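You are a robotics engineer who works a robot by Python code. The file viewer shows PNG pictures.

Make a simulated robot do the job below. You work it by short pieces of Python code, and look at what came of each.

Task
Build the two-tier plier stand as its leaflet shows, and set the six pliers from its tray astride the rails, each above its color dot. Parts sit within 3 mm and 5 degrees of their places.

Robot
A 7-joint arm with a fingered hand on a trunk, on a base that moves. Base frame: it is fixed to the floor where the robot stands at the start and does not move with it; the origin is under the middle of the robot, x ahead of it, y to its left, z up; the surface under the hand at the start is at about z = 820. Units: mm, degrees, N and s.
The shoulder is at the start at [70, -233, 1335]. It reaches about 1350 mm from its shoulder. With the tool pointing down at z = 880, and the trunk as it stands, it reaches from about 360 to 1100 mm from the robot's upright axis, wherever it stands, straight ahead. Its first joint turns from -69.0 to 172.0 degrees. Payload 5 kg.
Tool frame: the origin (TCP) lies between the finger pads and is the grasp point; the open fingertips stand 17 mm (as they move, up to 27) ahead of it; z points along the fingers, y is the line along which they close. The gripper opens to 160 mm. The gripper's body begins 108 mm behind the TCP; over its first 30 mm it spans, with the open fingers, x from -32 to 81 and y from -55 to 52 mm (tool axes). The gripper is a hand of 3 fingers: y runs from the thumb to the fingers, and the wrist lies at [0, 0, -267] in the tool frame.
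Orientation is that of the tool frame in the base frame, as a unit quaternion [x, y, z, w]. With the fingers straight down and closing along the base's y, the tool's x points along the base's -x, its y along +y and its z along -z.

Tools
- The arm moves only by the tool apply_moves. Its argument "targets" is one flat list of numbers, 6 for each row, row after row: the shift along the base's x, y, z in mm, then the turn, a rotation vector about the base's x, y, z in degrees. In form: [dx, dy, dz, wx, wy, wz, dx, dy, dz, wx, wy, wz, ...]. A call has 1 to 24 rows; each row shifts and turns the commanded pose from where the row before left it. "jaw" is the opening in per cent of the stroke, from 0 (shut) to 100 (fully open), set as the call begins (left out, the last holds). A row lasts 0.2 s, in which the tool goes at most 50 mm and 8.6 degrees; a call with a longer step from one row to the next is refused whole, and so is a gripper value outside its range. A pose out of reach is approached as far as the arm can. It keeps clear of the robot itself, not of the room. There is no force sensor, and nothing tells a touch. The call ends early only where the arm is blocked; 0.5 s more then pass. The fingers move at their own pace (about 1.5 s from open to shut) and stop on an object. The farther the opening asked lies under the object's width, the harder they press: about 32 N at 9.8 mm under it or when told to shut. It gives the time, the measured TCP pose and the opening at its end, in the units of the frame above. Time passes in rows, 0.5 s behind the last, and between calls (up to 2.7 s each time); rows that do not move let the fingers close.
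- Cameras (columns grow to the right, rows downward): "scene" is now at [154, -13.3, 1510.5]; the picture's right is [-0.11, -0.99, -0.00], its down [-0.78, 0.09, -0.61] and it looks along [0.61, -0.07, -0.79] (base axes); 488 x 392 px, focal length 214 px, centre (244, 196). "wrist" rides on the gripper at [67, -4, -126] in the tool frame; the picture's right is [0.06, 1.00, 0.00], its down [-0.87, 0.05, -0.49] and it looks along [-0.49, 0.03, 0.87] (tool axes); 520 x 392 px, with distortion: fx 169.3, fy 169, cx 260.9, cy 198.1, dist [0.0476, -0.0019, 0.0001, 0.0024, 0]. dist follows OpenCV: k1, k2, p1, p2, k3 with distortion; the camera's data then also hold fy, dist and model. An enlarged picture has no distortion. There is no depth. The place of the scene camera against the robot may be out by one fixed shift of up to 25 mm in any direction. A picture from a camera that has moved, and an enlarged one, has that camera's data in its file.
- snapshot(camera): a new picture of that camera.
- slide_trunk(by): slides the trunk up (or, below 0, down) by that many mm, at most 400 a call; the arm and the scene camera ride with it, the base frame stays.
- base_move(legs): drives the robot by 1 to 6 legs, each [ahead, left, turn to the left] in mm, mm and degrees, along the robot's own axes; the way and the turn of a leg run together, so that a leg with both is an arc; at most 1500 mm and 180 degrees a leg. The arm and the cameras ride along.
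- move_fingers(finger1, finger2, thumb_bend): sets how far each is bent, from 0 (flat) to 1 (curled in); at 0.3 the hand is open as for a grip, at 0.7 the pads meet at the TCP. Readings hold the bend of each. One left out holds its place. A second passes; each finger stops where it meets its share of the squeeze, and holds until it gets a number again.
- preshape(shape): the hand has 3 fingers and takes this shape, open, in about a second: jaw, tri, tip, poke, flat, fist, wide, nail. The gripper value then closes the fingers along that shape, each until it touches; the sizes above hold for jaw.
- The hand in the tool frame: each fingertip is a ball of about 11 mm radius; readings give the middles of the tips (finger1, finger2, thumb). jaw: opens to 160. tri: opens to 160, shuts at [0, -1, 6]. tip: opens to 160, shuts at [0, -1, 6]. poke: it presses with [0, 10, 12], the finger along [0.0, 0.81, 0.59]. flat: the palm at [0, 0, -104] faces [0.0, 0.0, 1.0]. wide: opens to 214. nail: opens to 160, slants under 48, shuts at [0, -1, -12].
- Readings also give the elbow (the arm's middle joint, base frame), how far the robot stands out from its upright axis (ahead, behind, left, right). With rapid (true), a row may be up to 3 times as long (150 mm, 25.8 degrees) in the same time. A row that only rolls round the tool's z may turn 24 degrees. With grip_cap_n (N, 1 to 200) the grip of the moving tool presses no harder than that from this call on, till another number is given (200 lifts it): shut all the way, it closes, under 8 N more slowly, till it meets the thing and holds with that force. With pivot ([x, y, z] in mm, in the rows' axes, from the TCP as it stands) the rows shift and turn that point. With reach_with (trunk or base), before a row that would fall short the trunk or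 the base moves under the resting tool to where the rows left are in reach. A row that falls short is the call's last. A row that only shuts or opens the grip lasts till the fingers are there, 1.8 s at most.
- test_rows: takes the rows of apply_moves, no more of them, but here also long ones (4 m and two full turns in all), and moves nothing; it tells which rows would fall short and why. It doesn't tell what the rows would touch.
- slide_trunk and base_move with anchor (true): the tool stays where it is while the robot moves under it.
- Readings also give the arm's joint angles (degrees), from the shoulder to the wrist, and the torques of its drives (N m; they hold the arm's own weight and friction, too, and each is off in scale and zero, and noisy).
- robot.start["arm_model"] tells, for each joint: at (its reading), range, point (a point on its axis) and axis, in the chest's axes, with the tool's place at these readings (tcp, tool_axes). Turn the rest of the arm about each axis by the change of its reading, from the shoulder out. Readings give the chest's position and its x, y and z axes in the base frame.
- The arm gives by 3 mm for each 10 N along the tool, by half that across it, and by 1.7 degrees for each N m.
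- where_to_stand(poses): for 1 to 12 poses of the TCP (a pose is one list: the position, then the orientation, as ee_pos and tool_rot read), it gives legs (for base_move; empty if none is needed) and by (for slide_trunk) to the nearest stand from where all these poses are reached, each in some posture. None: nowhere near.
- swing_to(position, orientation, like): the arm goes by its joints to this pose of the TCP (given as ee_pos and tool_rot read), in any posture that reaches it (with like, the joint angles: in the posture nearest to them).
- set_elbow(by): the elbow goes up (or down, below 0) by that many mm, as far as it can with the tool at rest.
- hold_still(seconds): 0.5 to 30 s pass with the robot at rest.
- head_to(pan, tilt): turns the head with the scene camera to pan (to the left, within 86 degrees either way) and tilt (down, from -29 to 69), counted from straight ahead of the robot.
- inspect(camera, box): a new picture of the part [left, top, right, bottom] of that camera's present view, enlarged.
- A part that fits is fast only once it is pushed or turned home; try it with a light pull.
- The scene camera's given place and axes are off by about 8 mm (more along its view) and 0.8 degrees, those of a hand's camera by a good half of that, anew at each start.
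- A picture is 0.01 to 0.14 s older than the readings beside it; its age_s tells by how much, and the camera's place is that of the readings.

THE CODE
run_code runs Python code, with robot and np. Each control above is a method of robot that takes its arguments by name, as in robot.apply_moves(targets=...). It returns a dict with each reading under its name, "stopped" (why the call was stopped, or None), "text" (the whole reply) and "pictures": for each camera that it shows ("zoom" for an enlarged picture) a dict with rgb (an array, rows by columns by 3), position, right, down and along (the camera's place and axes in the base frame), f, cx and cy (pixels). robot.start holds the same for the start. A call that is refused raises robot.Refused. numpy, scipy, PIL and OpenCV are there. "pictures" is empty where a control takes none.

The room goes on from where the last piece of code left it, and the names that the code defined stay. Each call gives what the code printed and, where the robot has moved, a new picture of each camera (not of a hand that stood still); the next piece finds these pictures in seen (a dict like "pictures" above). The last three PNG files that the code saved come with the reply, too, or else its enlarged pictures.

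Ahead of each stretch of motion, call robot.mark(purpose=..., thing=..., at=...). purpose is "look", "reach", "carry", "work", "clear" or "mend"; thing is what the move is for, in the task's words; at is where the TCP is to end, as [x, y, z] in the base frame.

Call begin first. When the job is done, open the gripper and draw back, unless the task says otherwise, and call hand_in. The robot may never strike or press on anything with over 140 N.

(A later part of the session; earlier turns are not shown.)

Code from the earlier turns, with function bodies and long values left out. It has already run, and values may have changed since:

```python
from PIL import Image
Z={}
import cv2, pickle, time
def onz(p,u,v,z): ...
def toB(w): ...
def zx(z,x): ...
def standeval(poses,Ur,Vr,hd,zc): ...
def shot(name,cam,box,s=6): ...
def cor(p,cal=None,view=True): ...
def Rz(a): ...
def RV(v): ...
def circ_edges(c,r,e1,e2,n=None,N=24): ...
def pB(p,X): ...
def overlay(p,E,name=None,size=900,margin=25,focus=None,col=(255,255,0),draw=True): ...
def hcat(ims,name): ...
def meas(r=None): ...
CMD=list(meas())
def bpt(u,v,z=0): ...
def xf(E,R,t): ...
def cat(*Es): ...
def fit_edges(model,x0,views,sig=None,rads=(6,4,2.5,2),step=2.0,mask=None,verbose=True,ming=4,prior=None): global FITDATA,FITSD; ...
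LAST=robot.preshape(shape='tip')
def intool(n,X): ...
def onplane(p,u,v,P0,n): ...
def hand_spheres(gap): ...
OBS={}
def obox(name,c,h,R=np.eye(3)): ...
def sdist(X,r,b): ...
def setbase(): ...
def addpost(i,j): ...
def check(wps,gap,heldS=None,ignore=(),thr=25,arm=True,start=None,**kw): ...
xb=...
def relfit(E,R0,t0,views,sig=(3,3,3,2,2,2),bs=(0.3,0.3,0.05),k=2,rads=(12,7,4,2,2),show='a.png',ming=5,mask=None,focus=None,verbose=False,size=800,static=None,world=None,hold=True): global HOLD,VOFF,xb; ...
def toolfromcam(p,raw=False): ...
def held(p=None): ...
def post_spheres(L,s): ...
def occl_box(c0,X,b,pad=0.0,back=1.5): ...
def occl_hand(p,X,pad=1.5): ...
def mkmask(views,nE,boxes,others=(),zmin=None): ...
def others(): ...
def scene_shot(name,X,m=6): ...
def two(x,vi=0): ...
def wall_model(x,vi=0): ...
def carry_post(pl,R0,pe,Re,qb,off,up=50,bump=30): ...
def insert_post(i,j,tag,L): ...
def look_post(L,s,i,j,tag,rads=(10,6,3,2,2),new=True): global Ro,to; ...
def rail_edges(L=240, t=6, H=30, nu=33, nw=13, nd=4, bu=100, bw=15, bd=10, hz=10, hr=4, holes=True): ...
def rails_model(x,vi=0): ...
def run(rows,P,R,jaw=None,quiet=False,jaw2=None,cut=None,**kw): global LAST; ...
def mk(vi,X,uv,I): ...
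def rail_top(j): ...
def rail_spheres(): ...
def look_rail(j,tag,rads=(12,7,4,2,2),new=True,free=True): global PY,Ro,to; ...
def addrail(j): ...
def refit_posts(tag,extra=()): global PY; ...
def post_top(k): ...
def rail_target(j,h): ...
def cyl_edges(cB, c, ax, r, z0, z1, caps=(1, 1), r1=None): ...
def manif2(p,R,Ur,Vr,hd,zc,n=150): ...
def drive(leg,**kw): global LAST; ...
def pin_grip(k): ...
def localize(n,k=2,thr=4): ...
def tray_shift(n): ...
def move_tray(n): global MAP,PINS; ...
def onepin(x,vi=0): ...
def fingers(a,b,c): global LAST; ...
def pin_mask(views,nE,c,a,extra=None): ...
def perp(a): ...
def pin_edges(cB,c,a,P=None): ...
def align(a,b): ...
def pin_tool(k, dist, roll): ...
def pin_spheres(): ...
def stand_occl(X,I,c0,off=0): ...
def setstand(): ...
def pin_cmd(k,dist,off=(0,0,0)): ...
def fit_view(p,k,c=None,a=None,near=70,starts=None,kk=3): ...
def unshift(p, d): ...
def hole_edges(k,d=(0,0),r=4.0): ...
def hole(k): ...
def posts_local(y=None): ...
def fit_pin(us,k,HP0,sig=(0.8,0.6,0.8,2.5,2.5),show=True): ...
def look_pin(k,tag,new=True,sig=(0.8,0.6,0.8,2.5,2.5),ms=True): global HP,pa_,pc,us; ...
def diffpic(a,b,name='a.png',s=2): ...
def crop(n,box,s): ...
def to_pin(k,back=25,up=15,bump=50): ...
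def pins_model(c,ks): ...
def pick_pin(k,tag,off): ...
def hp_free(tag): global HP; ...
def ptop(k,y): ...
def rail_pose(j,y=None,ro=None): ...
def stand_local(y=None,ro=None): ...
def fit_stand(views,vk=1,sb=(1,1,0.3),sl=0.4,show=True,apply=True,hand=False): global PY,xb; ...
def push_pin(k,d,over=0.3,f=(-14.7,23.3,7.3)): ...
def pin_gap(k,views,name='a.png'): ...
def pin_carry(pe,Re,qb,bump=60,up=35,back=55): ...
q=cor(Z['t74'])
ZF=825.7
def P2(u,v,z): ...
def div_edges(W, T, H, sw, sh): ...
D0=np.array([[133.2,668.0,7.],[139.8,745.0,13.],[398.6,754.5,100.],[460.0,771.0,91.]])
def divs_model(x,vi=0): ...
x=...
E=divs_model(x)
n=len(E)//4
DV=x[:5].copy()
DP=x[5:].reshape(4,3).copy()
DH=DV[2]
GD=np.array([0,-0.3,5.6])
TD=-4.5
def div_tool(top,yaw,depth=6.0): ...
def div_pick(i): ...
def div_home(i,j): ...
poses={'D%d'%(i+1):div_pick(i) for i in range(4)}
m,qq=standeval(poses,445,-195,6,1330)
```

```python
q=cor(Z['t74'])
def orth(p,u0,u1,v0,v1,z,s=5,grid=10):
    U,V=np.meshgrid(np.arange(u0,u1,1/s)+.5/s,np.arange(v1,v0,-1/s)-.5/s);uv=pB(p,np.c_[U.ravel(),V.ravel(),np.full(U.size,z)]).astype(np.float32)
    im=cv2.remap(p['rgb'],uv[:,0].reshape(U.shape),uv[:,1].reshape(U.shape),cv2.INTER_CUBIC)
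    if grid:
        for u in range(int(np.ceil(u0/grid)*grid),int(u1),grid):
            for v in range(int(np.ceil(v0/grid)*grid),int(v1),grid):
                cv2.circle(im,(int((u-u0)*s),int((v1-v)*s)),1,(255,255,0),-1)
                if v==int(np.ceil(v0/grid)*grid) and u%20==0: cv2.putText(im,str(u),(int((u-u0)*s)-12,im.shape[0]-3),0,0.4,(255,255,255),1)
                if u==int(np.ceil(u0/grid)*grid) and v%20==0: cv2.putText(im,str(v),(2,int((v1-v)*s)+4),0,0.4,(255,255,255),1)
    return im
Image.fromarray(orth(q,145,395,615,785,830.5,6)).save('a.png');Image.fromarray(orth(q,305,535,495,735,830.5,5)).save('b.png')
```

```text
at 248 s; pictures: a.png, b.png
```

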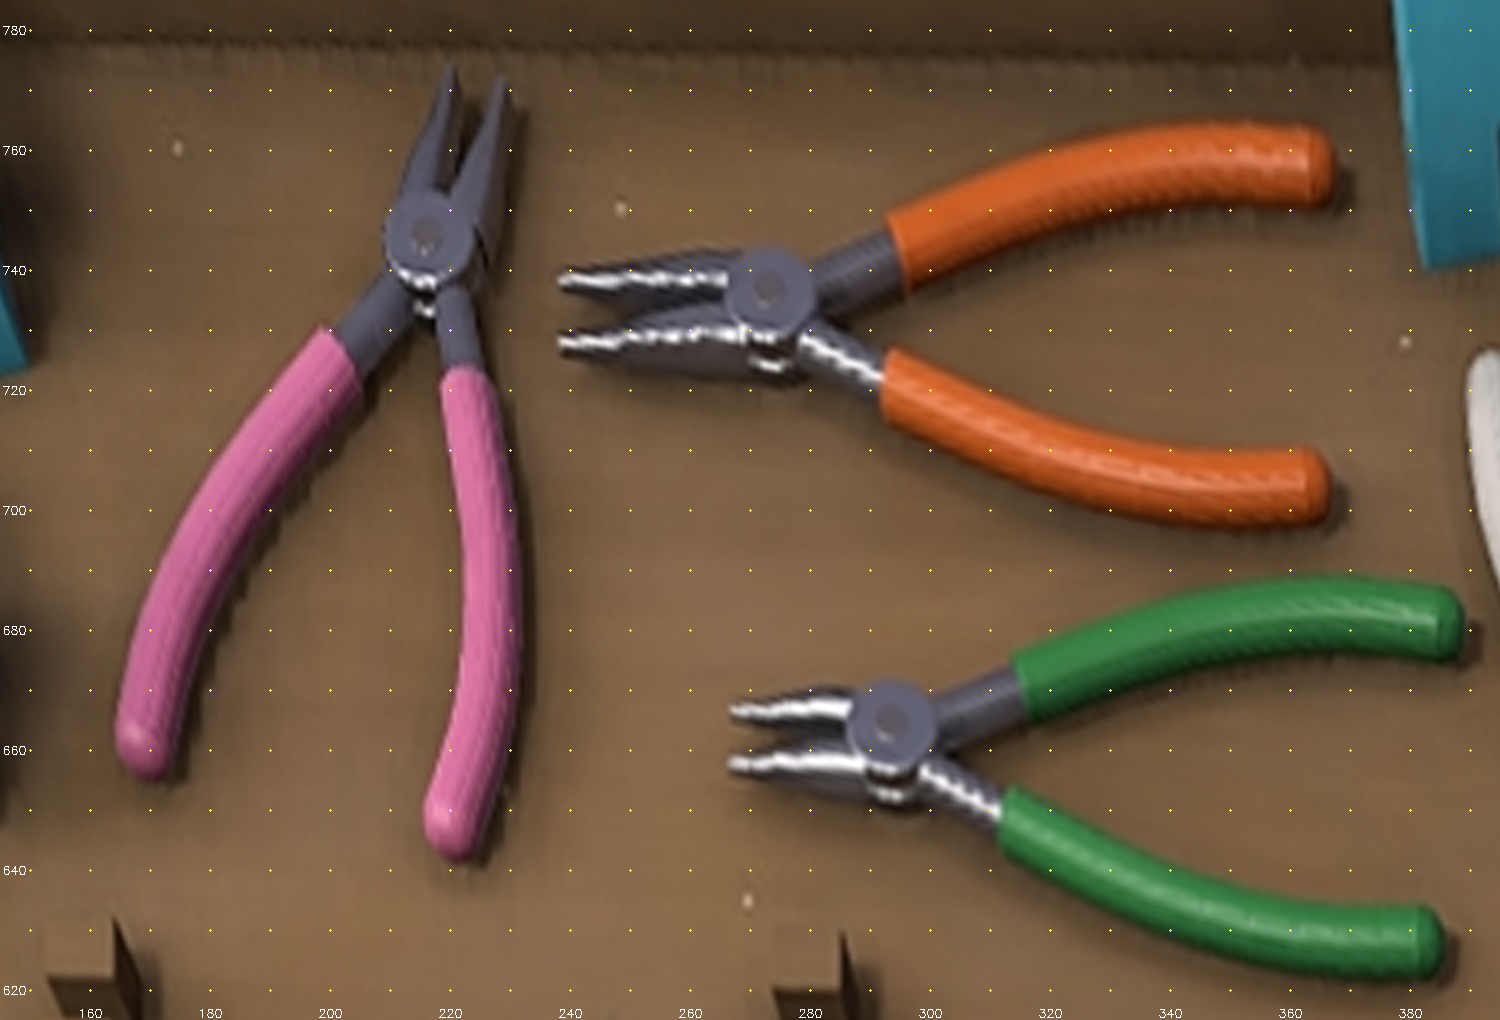

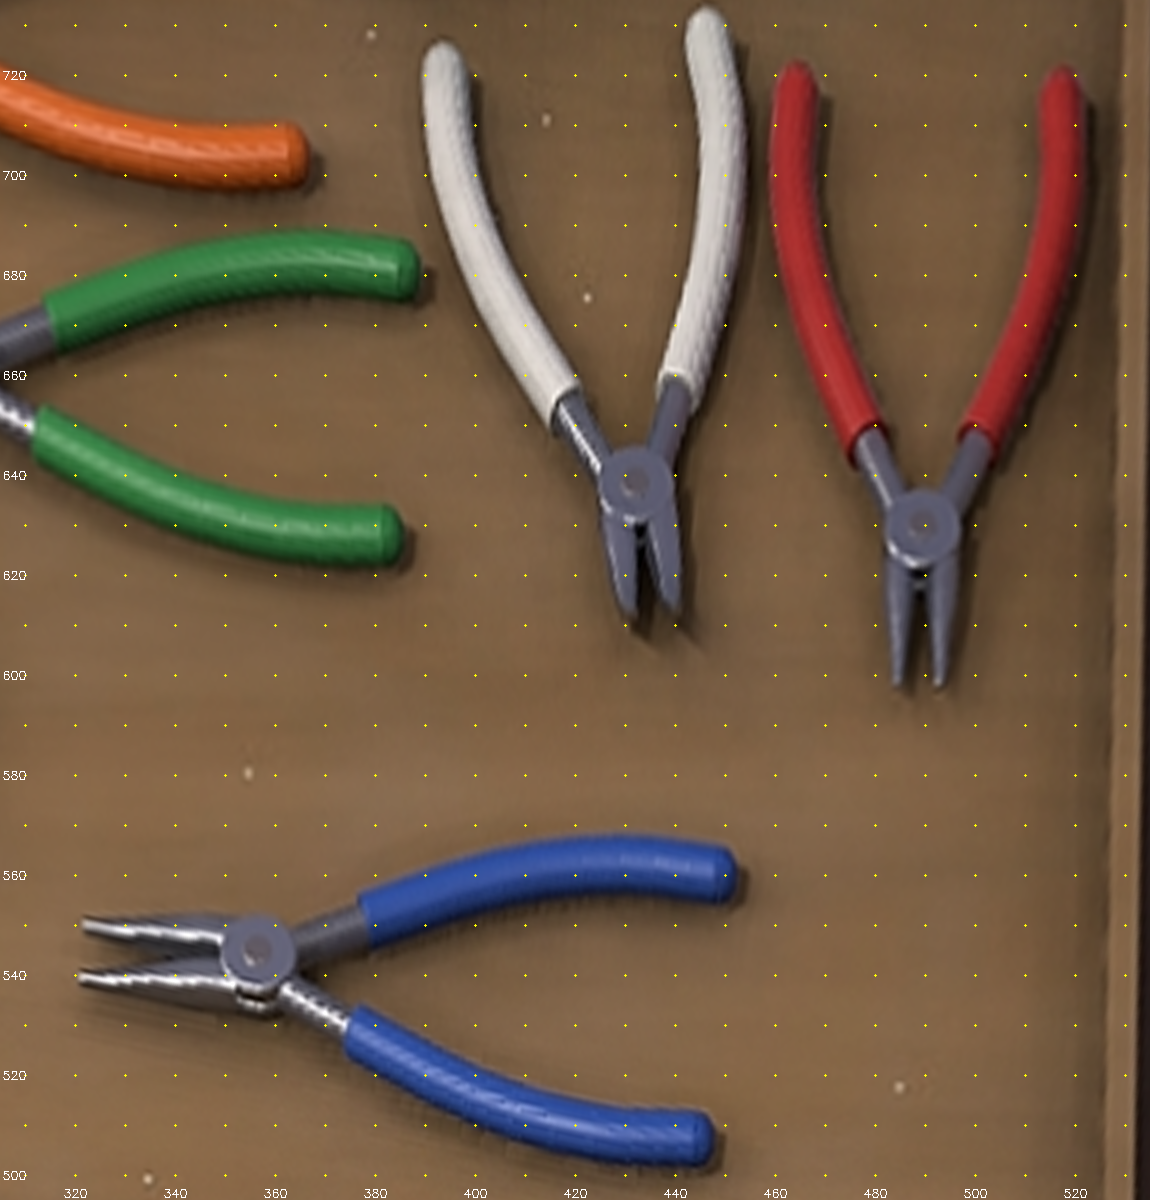

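```python
def draw_spheres(p,H,pt,Rt,name=None,size=800,margin=30,sel=None):
    C=H[:,:3]@Rt.T+pt;r=H[:,3];c0=toB(p['position']);E=[]
    for c,rr in zip(C,r):
        d=(c-c0)/np.linalg.norm(c-c0);e1,e2=perp(d);E+=list(circ_edges(c,rr,e1,e2,-d,20))
    return overlay(p,cat(E),name,size,focus=C,margin=margin)
ims=[]
for s,w_ in(('s52','w52'),('s63','w63')):
    p=cor(Z[s]);pt,Rt=toolfromcam(cor(Z[w_]));H=hand_spheres(Z[w_]['st']['finger_gap']);H=H[(H[:,4]<30)&(np.arange(len(H))%5%4==0)&(H[:,4]!=2)&(H[:,4]!=12)&(H[:,4]!=22)]
    ims.append(draw_spheres(p,H,pt,Rt,None,750,45))
hcat(ims,'a.png')
q=scene_shot('h74',[CMD[0]+CMD[1]@v for v in([0,0,30],[0,90,-60],[0,-90,-60],[90,0,-150],[-40,0,-280],[0,60,-280])],m=10)
pt,Rt=meas();H=hand_spheres(LAST['finger_gap']);draw_spheres(cor(q),H[(H[:,4]>=30)|(np.arange(len(H))%5%4==0)],pt,Rt,'b.png',1100,70);
```

```text
at 248 s; pictures: a.png, b.png
```

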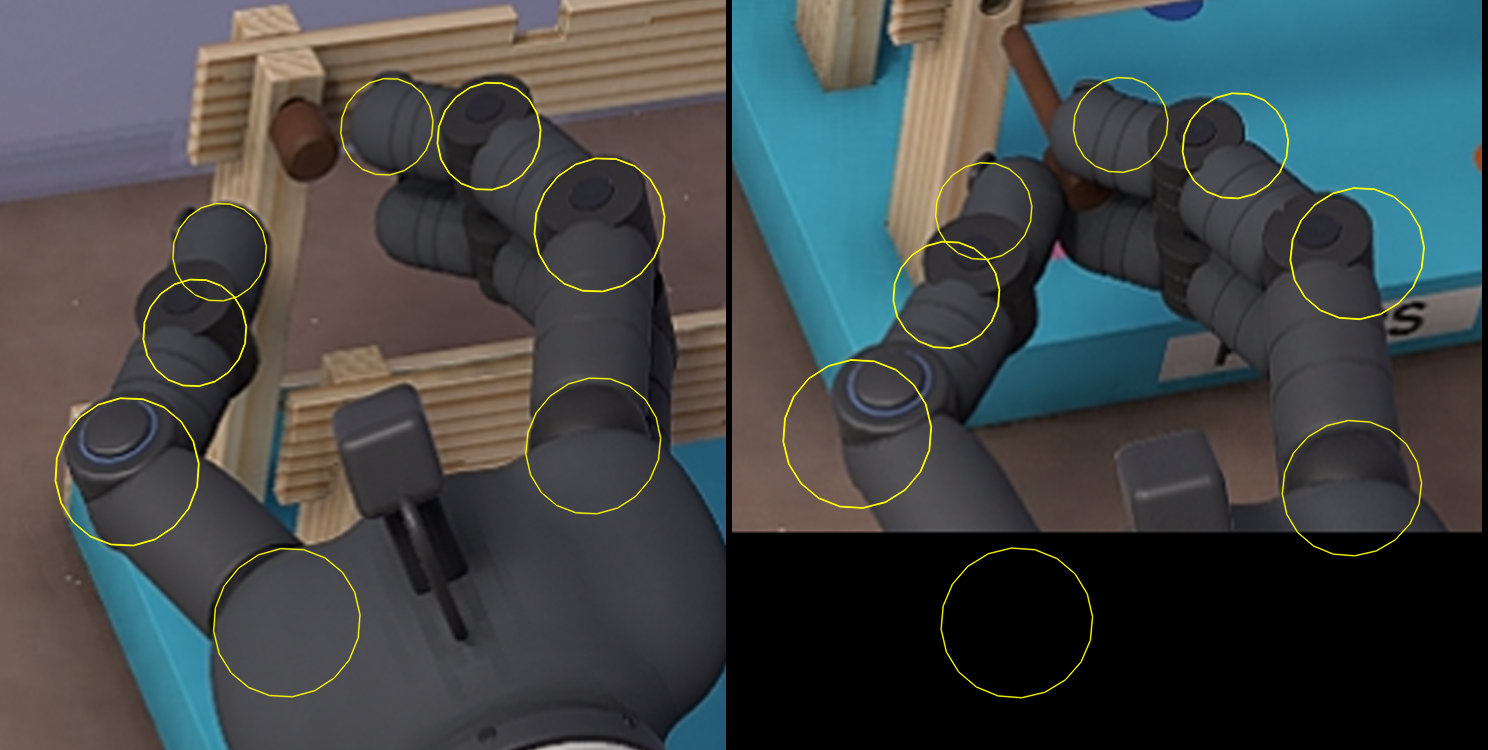

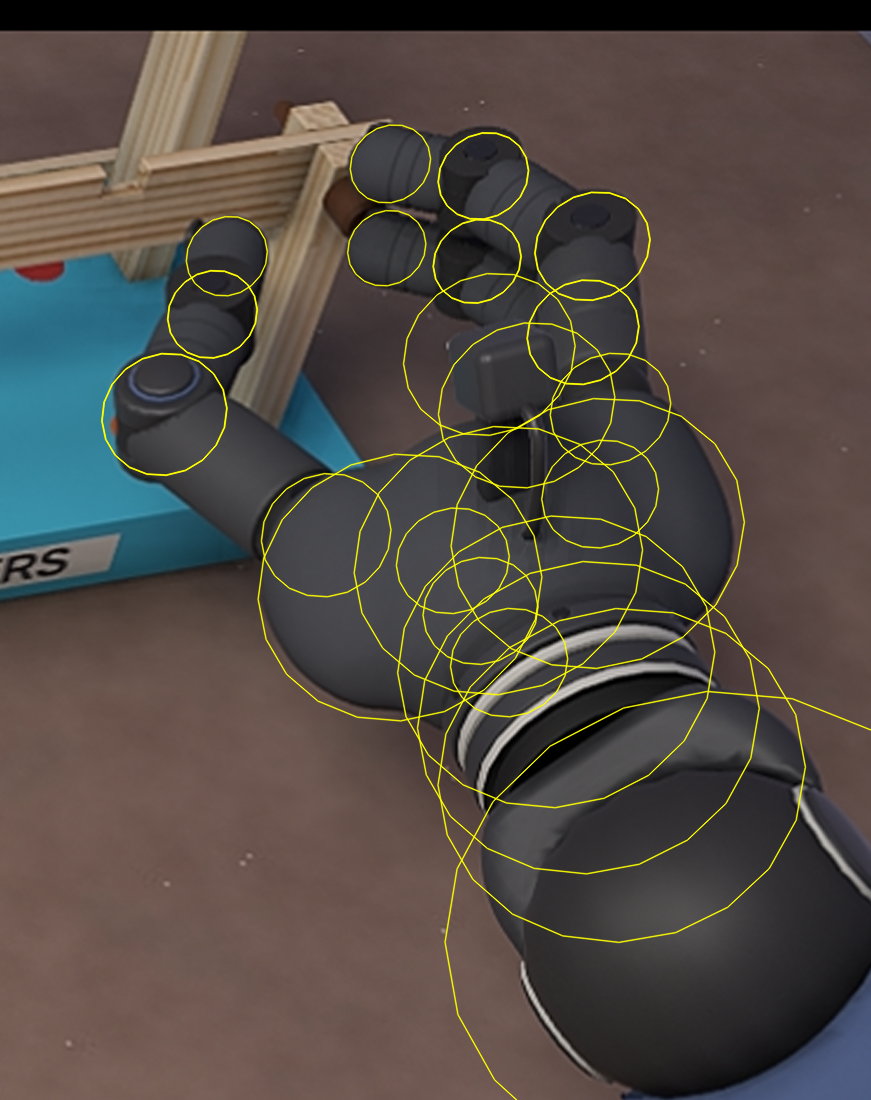

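```python
wq=cor(shot('w74','wrist',[90,130,430,330],s=4));Image.fromarray(wq['rgb']).save('a.png');print(wq['rgb'].shape)
sq=cor(Z['h74']);pt,Rt=toolfromcam(wq)
def toolortho(p,pt,Rt,x,name=None,s=6,ylim=(-90,90),zlim=(-125,30)):
    Y,Zz=np.meshgrid(np.arange(*ylim,1/s)+.5/s,np.arange(zlim[1],zlim[0],-1/s)-.5/s);X=np.c_[np.full(Y.size,x),Y.ravel(),Zz.ravel()]@Rt.T+pt;uv=pB(p,X).astype(np.float32)
    im=cv2.remap(p['rgb'],uv[:,0].reshape(Y.shape),uv[:,1].reshape(Y.shape),cv2.INTER_CUBIC);im=np.clip(im.astype(float)*1.6,0,255).astype(np.uint8)
    for y in range(ylim[0],ylim[1],10):
        for z in range(int(np.ceil(zlim[0]/10)*10),zlim[1],10):
            cv2.circle(im,(int((y-ylim[0])*s),int((zlim[1]-z)*s)),1,(255,255,0),-1)
            if z==20 and y%20==0: cv2.putText(im,str(y),(int((y-ylim[0])*s)-8,int((zlim[1]-z)*s)-5),0,0.4,(255,255,0),1)
            if y==ylim[0] and z%20==0: cv2.putText(im,str(z),(2,int((zlim[1]-z)*s)+4),0,0.4,(255,255,0),1)
    return im
hcat([toolortho(sq,pt,Rt,28,ylim=(10,90),zlim=(-80,30)),toolortho(wq,pt,Rt,28,ylim=(10,90),zlim=(-80,30))],'b.png')
hcat([toolortho(sq,pt,Rt,14,ylim=(-90,-10),zlim=(-80,30)),toolortho(wq,pt,Rt,14,ylim=(-90,-10),zlim=(-80,30))],'c.png');print(LAST['fingertips'],Rt.T@(toB(sq['position'])-pt))
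```

```text
(789, 1327, 3)
[[14.7, 21.5, 7.0], [-14.3, 24.3, 6.2], [-0.2, -23.7, 4.8]] [ 609.99 -240.39 -687.78]
at 248 s; pictures: a.png, b.png, c.png
```

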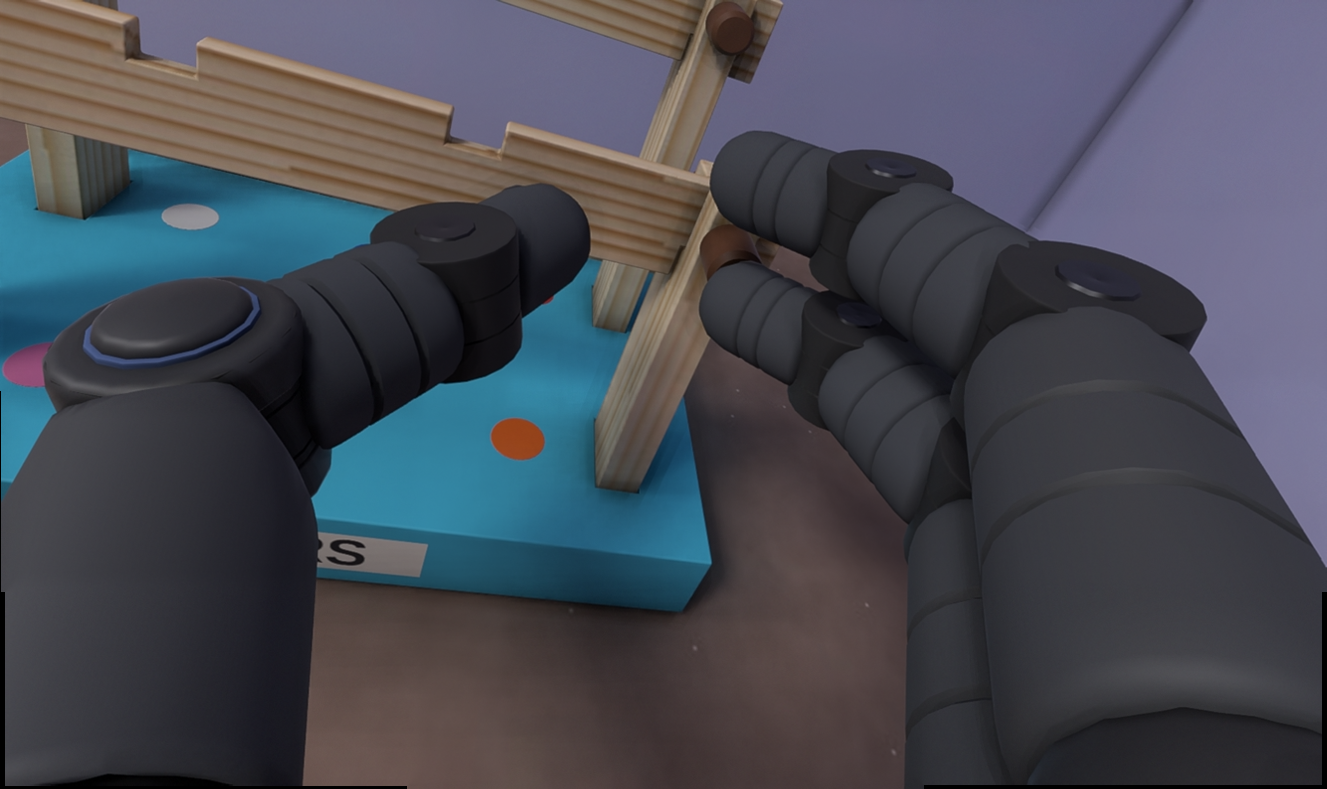

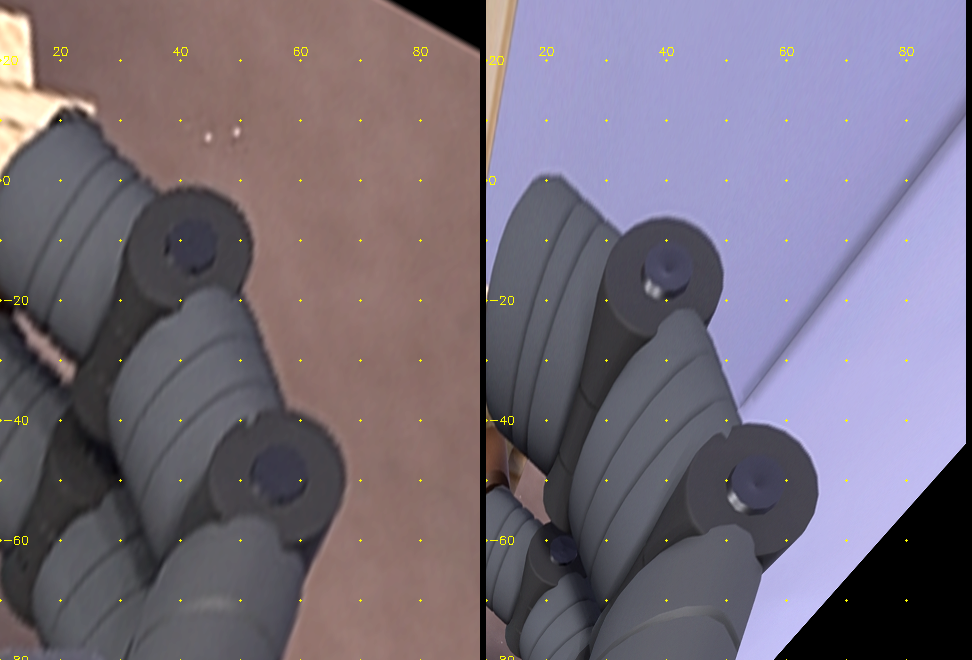

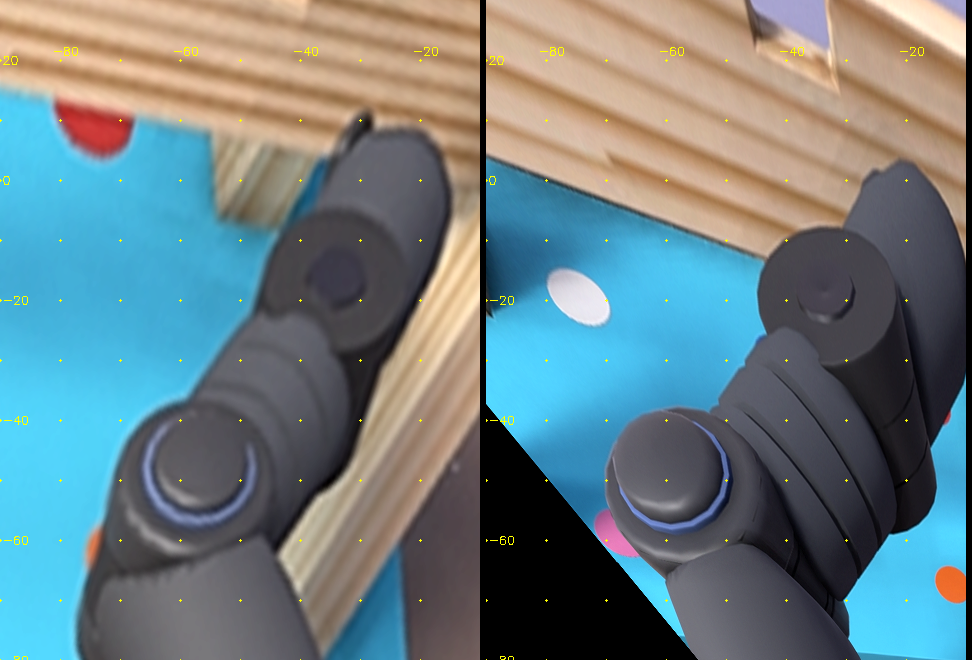

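```python
ims=[]
for s,w_ in(('s47','w47'),('s63','w63')):
    pt,Rt=toolfromcam(cor(Z[w_]));p=cor(Z[s]);print(Z[w_]['st']['fingertips'])
    ims+=[toolortho(p,pt,Rt,25.3,ylim=(0,80),zlim=(-120,30),s=5),toolortho(p,pt,Rt,12.5,ylim=(-80,0),zlim=(-120,30),s=5)]
hcat(ims,'a.png')
print([(n,Z[n]['st'].get('finger_gap')) for n in Z if n[0]=='w' and isinstance(Z[n].get('st'),dict)])
```

```text
[[14.8, 10.0, 6.9], [-14.6, 8.4, 6.3], [-0.1, -11.1, 5.7]]
[[14.3, 9.2, 7.1], [-15.5, 7.6, 5.8], [0.2, -11.1, 5.2]]
[('w1all', 160.1), ('w2', 160.1), ('w3', 43.3), ('w4', 26.0), ('w5', 26.0), ('w6', 26.0), ('w7', 26.3), ('w8', 25.9), ('w9', 25.9), ('w10', 158.6), ('w11', 40.4), ('w12', 26.6), ('w13', 26.5), ('w14', 26.5), ('w15', 26.5), ('w16', 26.3), ('w17', 45.6), ('w18', 26.7), ('w19', 26.9), ('w20', 26.9), ('w21', 26.9), ('w22', 38.6), ('w23', 26.9), ('w24', 26.9), ('w25', 26.9), ('w26', 26.9), ('w27', 27.0), ('w28', 10.7), ('w29', 2.7), ('w30', 2.5), ('w31', 2.5), ('w32', 2.5), ('w33', 2.5), ('w34', 19.5), ('w35', 2.8), ('w36', 2.8), ('w37', 2.8), ('w38', 2.9), ('w39', 22.6), ('w40', 16.6), ('w41', 0.1), ('w42', 0.1), ('w43', 0.1), ('w44', 16.5), ('w45', 11.3), ('w46', 11.2), ('w47', 11.0), ('w48', 11.0), ('w49', 11.0), ('w50', 11.0), ('w51', 13.4), ('w52', 22.1), ('w53', 22.1), ('w55', 15.8), ('w56g', 11.0), ('w56', 10.5), ('w57', 9.8), ('w58', 9.8), ('w61', 17.6), ('w62g', 10.6), ('w62', 10.6), ('w63', 10.5), ('w64', 10.5), ('w67', 16.6), ('w68g', 11.4), ('w68', 11.4), ('w69', 11.3), ('w70', 11.3), ('w71', 11.3), ('w72', 11.3), ('w74', 23.4)]
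at 248 s; pictures: a.png
```

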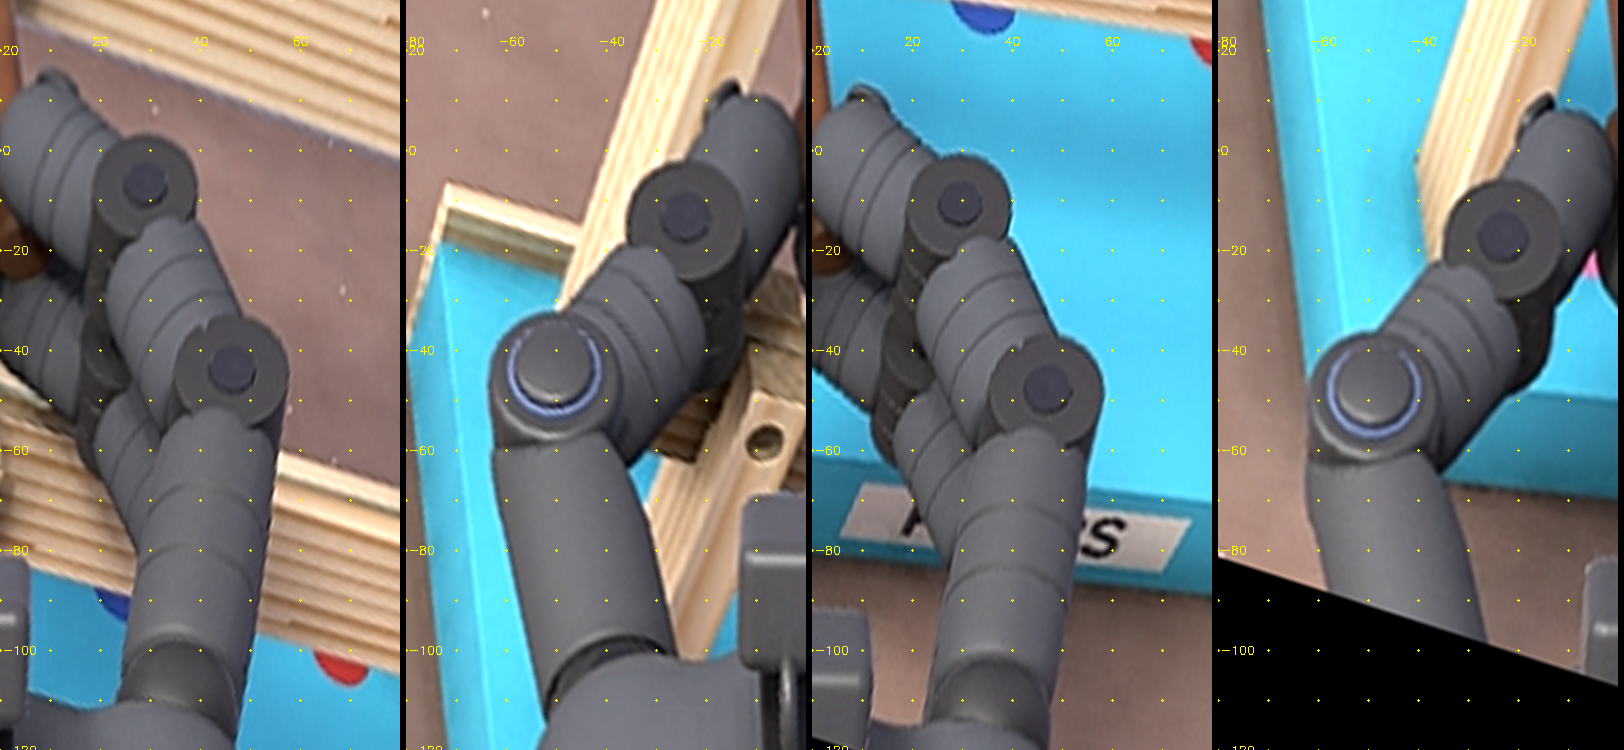

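```python
def hand3(y1,y2,yt):
    S=[]
    def link(a,b,ra,rb,tag,n=5):
        for s in np.linspace(0,1,n): S.append((*(np.array(a,float)*(1-s)+np.array(b,float)*s),ra*(1-s)+rb*s,tag))
    for x,y,tag in((15,y1,1),(-15,y2,2)):
        K=[9.5,22,45,91];I=lambda v:np.interp(y,K,v)
        tip=[x,y,6.3];dip=[x,I([29.2,42.8,61,84]),I([-8.5,-9,-13,-19])];pip=[x,I([46.7,57.7,68,72]),I([-46,-47,-53,-59])]
        link(tip,dip,10.5,11.7,tag);link(dip,pip,11.7,12.7,tag+10,6);link(pip,[x,35,-112],12.7,13,tag+20,7)
        for dx in(-3,3): S.append((x+dx,y+2,17.3,2,tag+40))
    K=[11,23.7,45,92];I=lambda v:np.interp(yt,K,v)
    dip=[0,-I([24,34,50,79]),I([-15,-15.5,-17,-18])];pip=[0,-I([50.5,58,65,69]),I([-46.5,-48.5,-53,-59])]
    link([0,-yt,5],dip,11,12.7,3);link(dip,pip,12.7,14.5,13,6);link(pip,[0,-37,-112],14.5,14,23,7)
    for dx in(-3,3): S.append((dx,-yt-5,15.8,2,43))
    for y in(-25,-12,0,12,25): S.append((0,y,-137,33,30))
    link([67,-4,-132],[70,-4,-150],16,16,31,2);link([50,-4,-150],[35,-4,-160],10,10,31,2)
    link([0,0,-175],[0,0,-215],36,42,32,3);S.append((0,0,-267,52,33))
    return np.array(S)
def hand_spheres(gap): return hand3(gap/2+11,gap/2+11,gap/2+12)
HC=np.array([[-19.8,11.3],[-30.5,16.6],[-41.3,20.8],[-53.5,24.3],[-65.9,26.4],[-77,27.0],[-88.3,26.5]])
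JL=dict(blue=36,orange=35.5,green=27,pink=31,white=24,red=29.5)
def plier_spheres(n):
    # x: toward the jaws, y: lateral, z: face normal
    S=[(3.8*np.cos(t),3.8*np.sin(t),0,3.8) for t in np.arange(8)*np.pi/4]
    for s in(-1,1):
        for t in np.linspace(0,1,7): S.append((5+(JL[n]-6)*t,s*(3.7+1.2*t),0,3.5-2.2*t))
        for t in np.linspace(0.3,1,5): S.append((HC[0,0]*t,s*HC[0,1]*t,0,3.15))
        for a in np.arange(-22,-89,-4.4): S.append((a,s*np.interp(-a,-HC[:,0],HC[:,1]),0,4.5))
    return np.array(S)
PP=dict(blue=[357,541.5,175.],green=[293.2,661.5,175.6],orange=[273.5,733.5,178.1],pink=[217.2,743,75.5],white=[432.2,636,-82.],red=[489.3,627.3,-91.])
ZP=ZF+4.5
SLOT=dict(white=(-1,1),blue=(0,1),red=(1,1),pink=(-1,-1),green=(0,-1),orange=(1,-1));HPV=11.5
def pl_tray(n): return Rz(PP[n][2]),np.array([*PP[n][:2],ZP])
def pl_home(n,side):
    i,j=SLOT[n];c,R=rail_pose(j);nn=np.array([side,0,0.]);a=np.array([0,0,1.])
    return Rz(xb[3])@np.stack([a,np.cross(nn,a),nn],1),bpt(i*66.2,(c+R@[i*66.2,0,0])[1],c[2]+HPV)
def sph(n,pose): S=plier_spheres(n);return np.c_[S[:,:3]@pose[0].T+pose[1],S[:,3]]
def ssd(H,S):
    d=np.linalg.norm(H[:,None,:3]-S[None,:,:3],axis=2)-H[:,None,3]-S[None,:,3];k=np.unravel_index(d.argmin(),d.shape);return d[k],k[0]
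def clear(H,pt,Rt,boxes,sphs):
    X=np.c_[H[:,:3]@Rt.T+pt,H[:,3]];out={}
    for n,b in boxes.items():
        d=sdist(X[:,:3],X[:,3],b);k=d.argmin();out[n]=(round(float(d[k]),1),int(H[k,4]))
    for n,S in sphs.items():
        d,k=ssd(X,S);out[n]=(round(float(d),1),int(H[k,4]))
    return dict(sorted(out.items(),key=lambda a:a[1][0]))
def pin_sph(k):
    ax=Rz(xb[3])@[0,1,0];return np.array([[*(hole(k)+ax*s),7.6 if s<0 else 3.5] for s in(-8,-6,33,37,40.5)])
def stand_world(hung):
    bx={n:OBS[n] for n in OBS if n.startswith(('post','srail','base','strip','wall','bench'))}
    for j in(-1,1):
        for i in(-1,1): R,t=div_home(i,j);bx['sdiv%d%d'%(i,j)]=(t-[0,0,DH/2],np.array([6,18,DH/2]),R)
    sp={'spin%d'%k:pin_sph(k) for k in range(4)};sp.update({n:sph(n,pl_home(n,1)) for n in hung});return bx,sp
def tgrip(th,psi,sg,yc=0,s0=-1.5,hb=6.0,ysp=36,op=0):
    # tool pose in the plier's frame, and the hand's spheres; sg=+1: finger 2 pinches, -1: finger 1
    D=35.0;dy=np.sqrt(D*D-15**2);yf=dy/2-0.25+yc;yt=dy/2+0.25-yc;F=np.array([-15*sg,yf,6.3]);T=np.array([0,-yt,5.]);m=(F+T)/2
    ct=(F-T)/np.linalg.norm(F-T);zt=np.array([0,0,1.])-ct*ct[2];zt/=np.linalg.norm(zt);At=np.stack([np.cross(ct,zt),ct,zt],1)
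    c=Rz(psi)@[0,sg,0];z=Rz(psi)@[-np.sin(np.radians(th)),0,-np.cos(np.radians(th))];R=np.stack([np.cross(c,z),c,z],1)@At.T
    H=hand3(*((ysp,yf+op) if sg>0 else (yf+op,ysp)),yt+op)
    return (R,np.array([s0,0,hb])-R@m),H
def comp(P,G): return P[1]+P[0]@G[1],P[0]@G[0]
back=['white','blue','red']
for n,hung in(('blue',['white','red']),('white',['blue']),('red',['blue']),('green',back),('orange',back+['green']),('pink',back+['green'])):
    bx,sp=stand_world(hung)
    for side in(1,-1):
        for sg in(1,-1):
            r=[]
            for th in(20,35,45,55):
                G,H=tgrip(th,0,sg,op=2);pt,Rt=comp(pl_home(n,side),G);c=[min(clear(H,pt+[0,0,dz],Rt,bx,sp).items(),key=lambda a:a[1][0]) for dz in(0,10,25,45)];c=min(c,key=lambda a:a[1][0]);r.append('%d: %s %s'%(th,c[0],c[1]))
            print(n,side,sg,' | '.join(r))
```

```text
blue 1 1 20: spin3 (-6.1, 21) | 35: sdiv11 (-5.4, 1) | 45: sdiv11 (-5.5, 1) | 55: sdiv11 (-5.5, 1)
blue 1 -1 20: spin3 (-3.7, 22) | 35: sdiv11 (-5.5, 2) | 45: sdiv11 (-5.4, 2) | 55: sdiv11 (-5.4, 2)
blue -1 1 20: spin2 (-3.7, 21) | 35: sdiv-11 (-5.2, 1) | 45: sdiv-11 (-5.2, 1) | 55: sdiv-11 (-5.2, 1)
blue -1 -1 20: spin2 (-6.8, 22) | 35: sdiv-11 (-5.6, 2) | 45: sdiv-11 (-5.7, 2) | 55: sdiv-11 (-5.7, 2)
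white 1 1 20: sdiv11 (-1.4, 21) | 35: sdiv-11 (-5.5, 1) | 45: sdiv-11 (-5.5, 1) | 55: sdiv-11 (-5.5, 1)
white 1 -1 20: sdiv11 (-1.6, 22) | 35: sdiv-11 (-5.5, 2) | 45: sdiv-11 (-5.4, 2) | 55: sdiv-11 (-5.4, 2)
white -1 1 20: spin2 (-4.9, 1) | 35: spin2 (-10.6, 1) | 45: spin2 (-9.6, 1) | 55: spin2 (-12.0, 1)
white -1 -1 20: spin2 (-7.7, 2) | 35: spin2 (-13.4, 2) | 45: spin2 (-13.0, 2) | 55: spin2 (-16.7, 2)
red 1 1 20: spin3 (-7.9, 1) | 35: spin3 (-13.4, 1) | 45: spin3 (-12.9, 1) | 55: spin3 (-16.6, 1)
red 1 -1 20: spin3 (-5.4, 2) | 35: spin3 (-11.0, 2) | 45: spin3 (-9.9, 2) | 55: spin3 (-12.1, 2)
red -1 1 20: spin2 (-3.4, 31) | 35: sdiv11 (-5.3, 1) | 45: sdiv11 (-5.2, 1) | 55: sdiv11 (-5.2, 1)
red -1 -1 20: sdiv-11 (-2.1, 22) | 35: sdiv11 (-5.6, 2) | 45: sdiv11 (-5.7, 2) | 55: sdiv11 (-5.7, 2)
green 1 1 20: spin1 (-6.0, 21) | 35: sdiv1-1 (-5.4, 1) | 45: sdiv1-1 (-5.4, 1) | 55: sdiv1-1 (-5.4, 1)
green 1 -1 20: red (-4.2, 12) | 35: sdiv1-1 (-5.4, 2) | 45: sdiv1-1 (-5.4, 2) | 55: sdiv1-1 (-5.4, 2)
green -1 1 20: white (-4.6, 11) | 35: sdiv-1-1 (-5.2, 1) | 45: sdiv-1-1 (-5.3, 1) | 55: sdiv-1-1 (-5.3, 1)
green -1 -1 20: spin0 (-6.6, 22) | 35: sdiv-1-1 (-5.4, 2) | 45: sdiv-1-1 (-5.5, 2) | 55: sdiv-1-1 (-5.5, 2)
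orange 1 1 20: spin1 (-8.6, 1) | 35: spin1 (-13.9, 1) | 45: spin1 (-13.1, 1) | 55: spin1 (-16.0, 1)
orange 1 -1 20: spin1 (-5.9, 2) | 35: spin1 (-11.3, 2) | 45: spin1 (-9.6, 2) | 55: spin1 (-11.5, 2)
orange -1 1 20: blue (-4.5, 11) | 35: sdiv1-1 (-5.3, 1) | 45: sdiv1-1 (-5.3, 1) | 55: sdiv1-1 (-5.3, 1)
orange -1 -1 20: sdiv-1-1 (-2.0, 22) | 35: sdiv1-1 (-5.5, 2) | 45: sdiv1-1 (-5.5, 2) | 55: sdiv1-1 (-5.5, 2)
pink 1 1 20: spin3 (-3.2, 31) | 35: sdiv-1-1 (-5.4, 1) | 45: sdiv-1-1 (-5.4, 1) | 55: sdiv-1-1 (-5.4, 1)
pink 1 -1 20: blue (-4.3, 12) | 35: sdiv-1-1 (-5.4, 2) | 45: sdiv-1-1 (-5.4, 2) | 55: sdiv-1-1 (-5.4, 2)
pink -1 1 20: spin0 (-5.3, 1) | 35: spin0 (-10.9, 1) | 45: spin0 (-9.6, 1) | 55: spin0 (-11.9, 1)
pink -1 -1 20: spin0 (-8.1, 2) | 35: spin0 (-13.7, 2) | 45: spin0 (-13.1, 2) | 55: spin0 (-16.5, 2)
at 248 s; pictures: none, as the robot has not moved
```

```python
def place_clear(n,hung,side,th,psi,sg,yc,ysp,op=2,W=None,s0=-1.5):
    bx,sp=W or stand_world(hung);G,H=tgrip(th,psi,sg,yc=yc,ysp=ysp,op=op,s0=s0);pt,Rt=comp(pl_home(n,side),G)
    return min([min(clear(H,pt+[0,0,dz],Rt,bx,sp).items(),key=lambda a:a[1][0]) for dz in(0,12,28)],key=lambda a:a[1][0])
for n,hung in(('blue',['white','red']),('white',[]),('red',['white']),('green',back),('orange',back+['green']),('pink',back+['green'])):
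    W_=stand_world(hung)
    for side in(1,-1):
        for sg in(1,-1):
            r=[]
            for th in(20,35,45,55):
                c=max([(place_clear(n,hung,side,th,0,sg,yc,ysp,W=W_),yc,ysp) for yc in(-4,0,4) for ysp in(45,55,70)],key=lambda a:a[0][1][0]);r.append('%d: %s %s %d %d'%(th,*c[0],c[1],c[2]))
            print(n,side,sg,' | '.join(r))
```

```text
blue 1 1 20: spin3 (-2.2, 21) -4 55 | 35: sdiv11 (3.5, 3) 4 55 | 45: sdiv11 (4.5, 2) 0 55 | 55: sdiv11 (4.9, 2) 4 55
blue 1 -1 20: sdiv11 (-0.4, 3) -4 55 | 35: sdiv11 (3.4, 3) 4 55 | 45: sdiv11 (4.6, 1) 4 55 | 55: sdiv11 (4.9, 1) -4 45
blue -1 1 20: sdiv-11 (-0.5, 3) -4 55 | 35: sdiv-11 (3.5, 3) 4 55 | 45: sdiv-11 (5.0, 2) 4 55 | 55: sdiv-11 (5.4, 2) -4 45
blue -1 -1 20: spin2 (-3.0, 22) -4 55 | 35: sdiv-11 (3.9, 3) 4 55 | 45: sdiv-11 (4.6, 1) -4 45 | 55: sdiv-11 (5.0, 1) 0 55
white 1 1 20: spin3 (-1.3, 31) 0 45 | 35: sdiv-11 (2.6, 3) 0 45 | 45: sdiv-11 (4.2, 2) 0 55 | 55: sdiv-11 (4.6, 2) 4 55
white 1 -1 20: sdiv-11 (0.3, 3) 0 55 | 35: sdiv-11 (2.5, 3) 0 45 | 45: sdiv-11 (4.3, 1) 4 55 | 55: sdiv-11 (4.6, 1) -4 45
white -1 1 20: spin2 (7.1, 2) 0 70 | 35: srail1 (7.3, 2) -4 70 | 45: srail1 (7.4, 2) -4 70 | 55: srail1 (7.5, 2) -4 55
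white -1 -1 20: spin0 (4.0, 2) -4 55 | 35: spin0 (5.9, 2) 4 70 | 45: srail1 (7.5, 3) 0 70 | 55: srail1 (7.4, 3) -4 70
red 1 1 20: spin3 (4.3, 2) -4 55 | 35: spin1 (6.3, 1) 4 70 | 45: srail1 (7.9, 3) 0 70 | 55: srail1 (7.8, 3) -4 70
red 1 -1 20: spin3 (7.0, 1) -4 55 | 35: srail1 (7.7, 1) -4 70 | 45: srail1 (7.8, 1) -4 70 | 55: srail1 (7.8, 1) -4 70
red -1 1 20: white (-16.5, 30) 0 45 | 35: sdiv11 (2.6, 3) 0 45 | 45: sdiv11 (4.7, 2) 4 55 | 55: sdiv11 (5.1, 2) -4 45
red -1 -1 20: white (-16.4, 30) 0 45 | 35: sdiv11 (3.1, 3) 0 55 | 45: sdiv11 (4.3, 1) -4 45 | 55: sdiv11 (4.7, 1) 4 55
green 1 1 20: spin1 (-1.3, 21) -4 70 | 35: sdiv11 (-2.1, 13) -4 45 | 45: sdiv11 (-2.2, 13) -4 45 | 55: sdiv11 (-1.2, 13) -4 45
green 1 -1 20: red (-4.0, 12) 4 45 | 35: red (-1.4, 12) 4 45 | 45: sdiv1-1 (-0.9, 2) 4 45 | 55: red (0.1, 12) 4 55
green -1 1 20: white (-4.4, 11) 4 45 | 35: white (-1.8, 11) 4 45 | 45: sdiv-1-1 (-0.8, 1) 4 45 | 55: white (-0.3, 11) 4 55
green -1 -1 20: spin0 (-1.9, 22) -4 70 | 35: sdiv-11 (-2.4, 13) -4 45 | 45: sdiv-11 (-2.4, 13) -4 45 | 55: sdiv-11 (-1.3, 13) -4 45
orange 1 1 20: spin3 (-3.1, 13) -4 45 | 35: spin3 (0.4, 13) -4 55 | 45: spin3 (4.4, 13) -4 70 | 55: srail-1 (8.3, 2) -4 70
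orange 1 -1 20: spin3 (0.6, 11) 4 55 | 35: spin3 (-1.0, 11) 0 55 | 45: spin3 (-1.8, 11) 4 70 | 55: spin3 (-2.4, 11) 4 55
orange -1 1 20: blue (-4.3, 11) 4 45 | 35: blue (-1.7, 11) 4 45 | 45: sdiv1-1 (-0.8, 1) 4 45 | 55: blue (-0.2, 11) 4 55
orange -1 -1 20: sdiv1-1 (-0.1, 3) -4 45 | 35: sdiv11 (-2.3, 13) -4 45 | 45: sdiv11 (-2.3, 13) -4 45 | 55: sdiv11 (-1.3, 13) -4 45
pink 1 1 20: spin3 (-3.7, 31) 0 45 | 35: sdiv-11 (-2.2, 13) -4 45 | 45: sdiv-11 (-2.3, 13) -4 45 | 55: sdiv-11 (-1.5, 13) -4 45
pink 1 -1 20: blue (-4.1, 12) 4 45 | 35: blue (-1.5, 12) 4 45 | 45: sdiv-1-1 (-0.9, 2) 4 45 | 55: blue (-0.0, 12) 4 55
pink -1 1 20: spin2 (0.2, 12) -4 45 | 35: spin2 (-1.6, 12) -4 55 | 45: spin2 (-2.4, 12) 4 55 | 55: spin2 (-3.0, 12) 4 55
pink -1 -1 20: spin2 (-3.8, 13) -4 45 | 35: spin2 (-0.1, 13) -4 55 | 45: spin2 (4.0, 13) -4 70 | 55: srail-1 (8.2, 3) -4 70
at 248 s; pictures: none, as the robot has not moved
```

```python
for n,hung in(('blue',['white']),('white',[]),('red',['white','blue']),('green',back),('orange',back+['green']),('pink',back+['green'])):
    W_=stand_world(hung)
    for side in(1,-1):
        for sg in(1,-1):
            r=[]
            for th in(20,30,40,50):
                c=max([(place_clear(n,hung,side,th,psi,sg,yc,ysp,W=W_,s0=0 if psi else -2),psi,yc,ysp) for yc in(-4,0,4) for ysp in(45,58) for psi in(-14,0,14)],key=lambda a:a[0][1][0]);r.append('%d: %s %s %d %d %d'%(th,*c[0],*c[1:]))
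            print(n,side,sg,' | '.join(r))
```

```text
blue 1 1 20: spin3 (2.3, 21) -14 4 45 | 30: sdiv11 (3.9, 2) -14 4 45 | 40: sdiv11 (4.4, 3) 0 4 58 | 50: sdiv11 (4.7, 2) 0 4 58
blue 1 -1 20: sdiv11 (2.4, 3) 14 4 45 | 30: sdiv11 (4.0, 3) 14 4 45 | 40: sdiv11 (4.3, 3) 0 4 58 | 50: sdiv11 (4.7, 1) 0 -4 45
blue -1 1 20: sdiv-11 (2.4, 3) -14 4 45 | 30: sdiv-11 (4.0, 3) -14 4 45 | 40: sdiv-11 (4.5, 2) 14 0 58 | 50: sdiv-11 (5.2, 2) 0 -4 45
blue -1 -1 20: sdiv-1-1 (1.7, 2) 14 0 45 | 30: sdiv-11 (4.0, 1) 14 4 45 | 40: sdiv-11 (4.5, 1) 0 4 58 | 50: sdiv-11 (4.8, 1) 0 4 58
white 1 1 20: sdiv-11 (-0.7, 3) 14 -4 58 | 30: sdiv-11 (2.6, 3) -14 -4 45 | 40: sdiv-11 (4.0, 3) 0 4 58 | 50: sdiv-11 (4.4, 2) 0 4 58
white 1 -1 20: sdiv-11 (0.9, 3) 14 -4 45 | 30: sdiv-11 (2.5, 3) 14 -4 45 | 40: sdiv-11 (3.9, 3) 0 4 58 | 50: sdiv-11 (4.4, 1) 0 -4 45
white -1 1 20: srail1 (7.5, 3) -14 -4 45 | 30: srail1 (7.5, 3) -14 -4 58 | 40: srail1 (7.4, 3) -14 -4 58 | 50: srail1 (7.4, 3) -14 -4 58
white -1 -1 20: srail1 (5.7, 3) 14 -4 45 | 30: spin2 (5.8, 1) 0 -4 58 | 40: spin2 (5.8, 2) 0 -4 58 | 50: spin2 (6.7, 2) 0 -4 58
red 1 1 20: srail1 (6.0, 3) -14 -4 45 | 30: srail1 (6.0, 3) -14 -4 58 | 40: spin3 (6.0, 1) 0 -4 58 | 50: spin3 (7.0, 1) 0 -4 58
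red 1 -1 20: srail1 (7.2, 3) 14 -4 45 | 30: srail1 (7.4, 1) 0 -4 58 | 40: srail1 (7.5, 1) 0 -4 58 | 50: srail1 (7.5, 1) 0 -4 58
red -1 1 20: white (-15.0, 30) 14 -4 45 | 30: sdiv11 (2.2, 3) 14 0 58 | 40: sdiv11 (4.2, 2) 14 0 58 | 50: sdiv11 (4.9, 2) 0 -4 45
red -1 -1 20: white (-15.1, 30) -14 4 45 | 30: sdiv11 (1.9, 3) -14 -4 58 | 40: sdiv11 (4.2, 1) 0 4 58 | 50: sdiv11 (4.5, 1) 0 4 58
green 1 1 20: spin1 (-2.2, 21) 0 -4 58 | 30: spin1 (1.4, 21) 14 -4 58 | 40: sdiv1-1 (3.9, 2) 14 -4 58 | 50: sdiv1-1 (4.4, 2) 14 -4 58
green 1 -1 20: red (-4.0, 12) 0 4 45 | 30: red (-2.7, 12) 0 4 45 | 40: red (1.3, 12) 14 4 45 | 50: sdiv1-1 (3.6, 1) 14 4 45
green -1 1 20: white (-4.4, 11) 0 4 45 | 30: white (-3.1, 11) 0 4 45 | 40: white (0.9, 11) -14 4 45 | 50: sdiv-1-1 (4.2, 2) -14 4 45
green -1 -1 20: spin0 (-2.8, 22) 0 -4 58 | 30: spin0 (1.0, 22) -14 -4 58 | 40: sdiv-1-1 (4.4, 1) -14 -4 58 | 50: sdiv-1-1 (4.9, 1) -14 -4 58
orange 1 1 20: spin3 (-3.4, 13) 0 -4 45 | 30: spin3 (-1.4, 13) 0 -4 58 | 40: spin3 (2.0, 13) 0 -4 58 | 50: spin3 (6.4, 13) 0 -4 58
orange 1 -1 20: spin3 (0.8, 11) 0 4 58 | 30: spin3 (-0.8, 11) 0 0 58 | 40: spin3 (-0.9, 11) 0 0 58 | 50: spin3 (1.1, 2) 14 -4 45
orange -1 1 20: blue (-4.3, 11) 0 4 45 | 30: sdiv-1-1 (-3.1, 21) 0 4 45 | 40: blue (1.0, 11) -14 4 45 | 50: sdiv1-1 (4.0, 2) -14 4 45
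orange -1 -1 20: sdiv1-1 (-0.1, 3) 0 -4 45 | 30: sdiv1-1 (2.0, 3) -14 -4 58 | 40: sdiv1-1 (4.1, 1) -14 -4 58 | 50: sdiv1-1 (4.6, 1) -14 -4 58
pink 1 1 20: sdiv-1-1 (-0.8, 3) 14 -4 58 | 30: sdiv-1-1 (1.8, 3) 14 0 58 | 40: sdiv-1-1 (3.6, 2) 14 -4 58 | 50: sdiv-1-1 (4.1, 2) 14 -4 58
pink 1 -1 20: blue (-4.1, 12) 0 4 45 | 30: sdiv1-1 (-2.8, 22) 0 4 45 | 40: blue (1.2, 12) 14 4 45 | 50: sdiv-1-1 (3.3, 1) 14 4 45
pink -1 1 20: spin2 (0.3, 12) 0 4 58 | 30: spin0 (-1.0, 1) -14 4 45 | 40: spin0 (-1.4, 1) -14 0 45 | 50: spin2 (0.4, 1) -14 -4 45
pink -1 -1 20: spin0 (-3.2, 2) -14 -4 58 | 30: spin2 (-2.0, 13) 0 -4 58 | 40: spin2 (1.5, 13) 0 -4 58 | 50: spin2 (6.1, 13) 0 -4 58
at 248 s; pictures: none, as the robot has not moved
```

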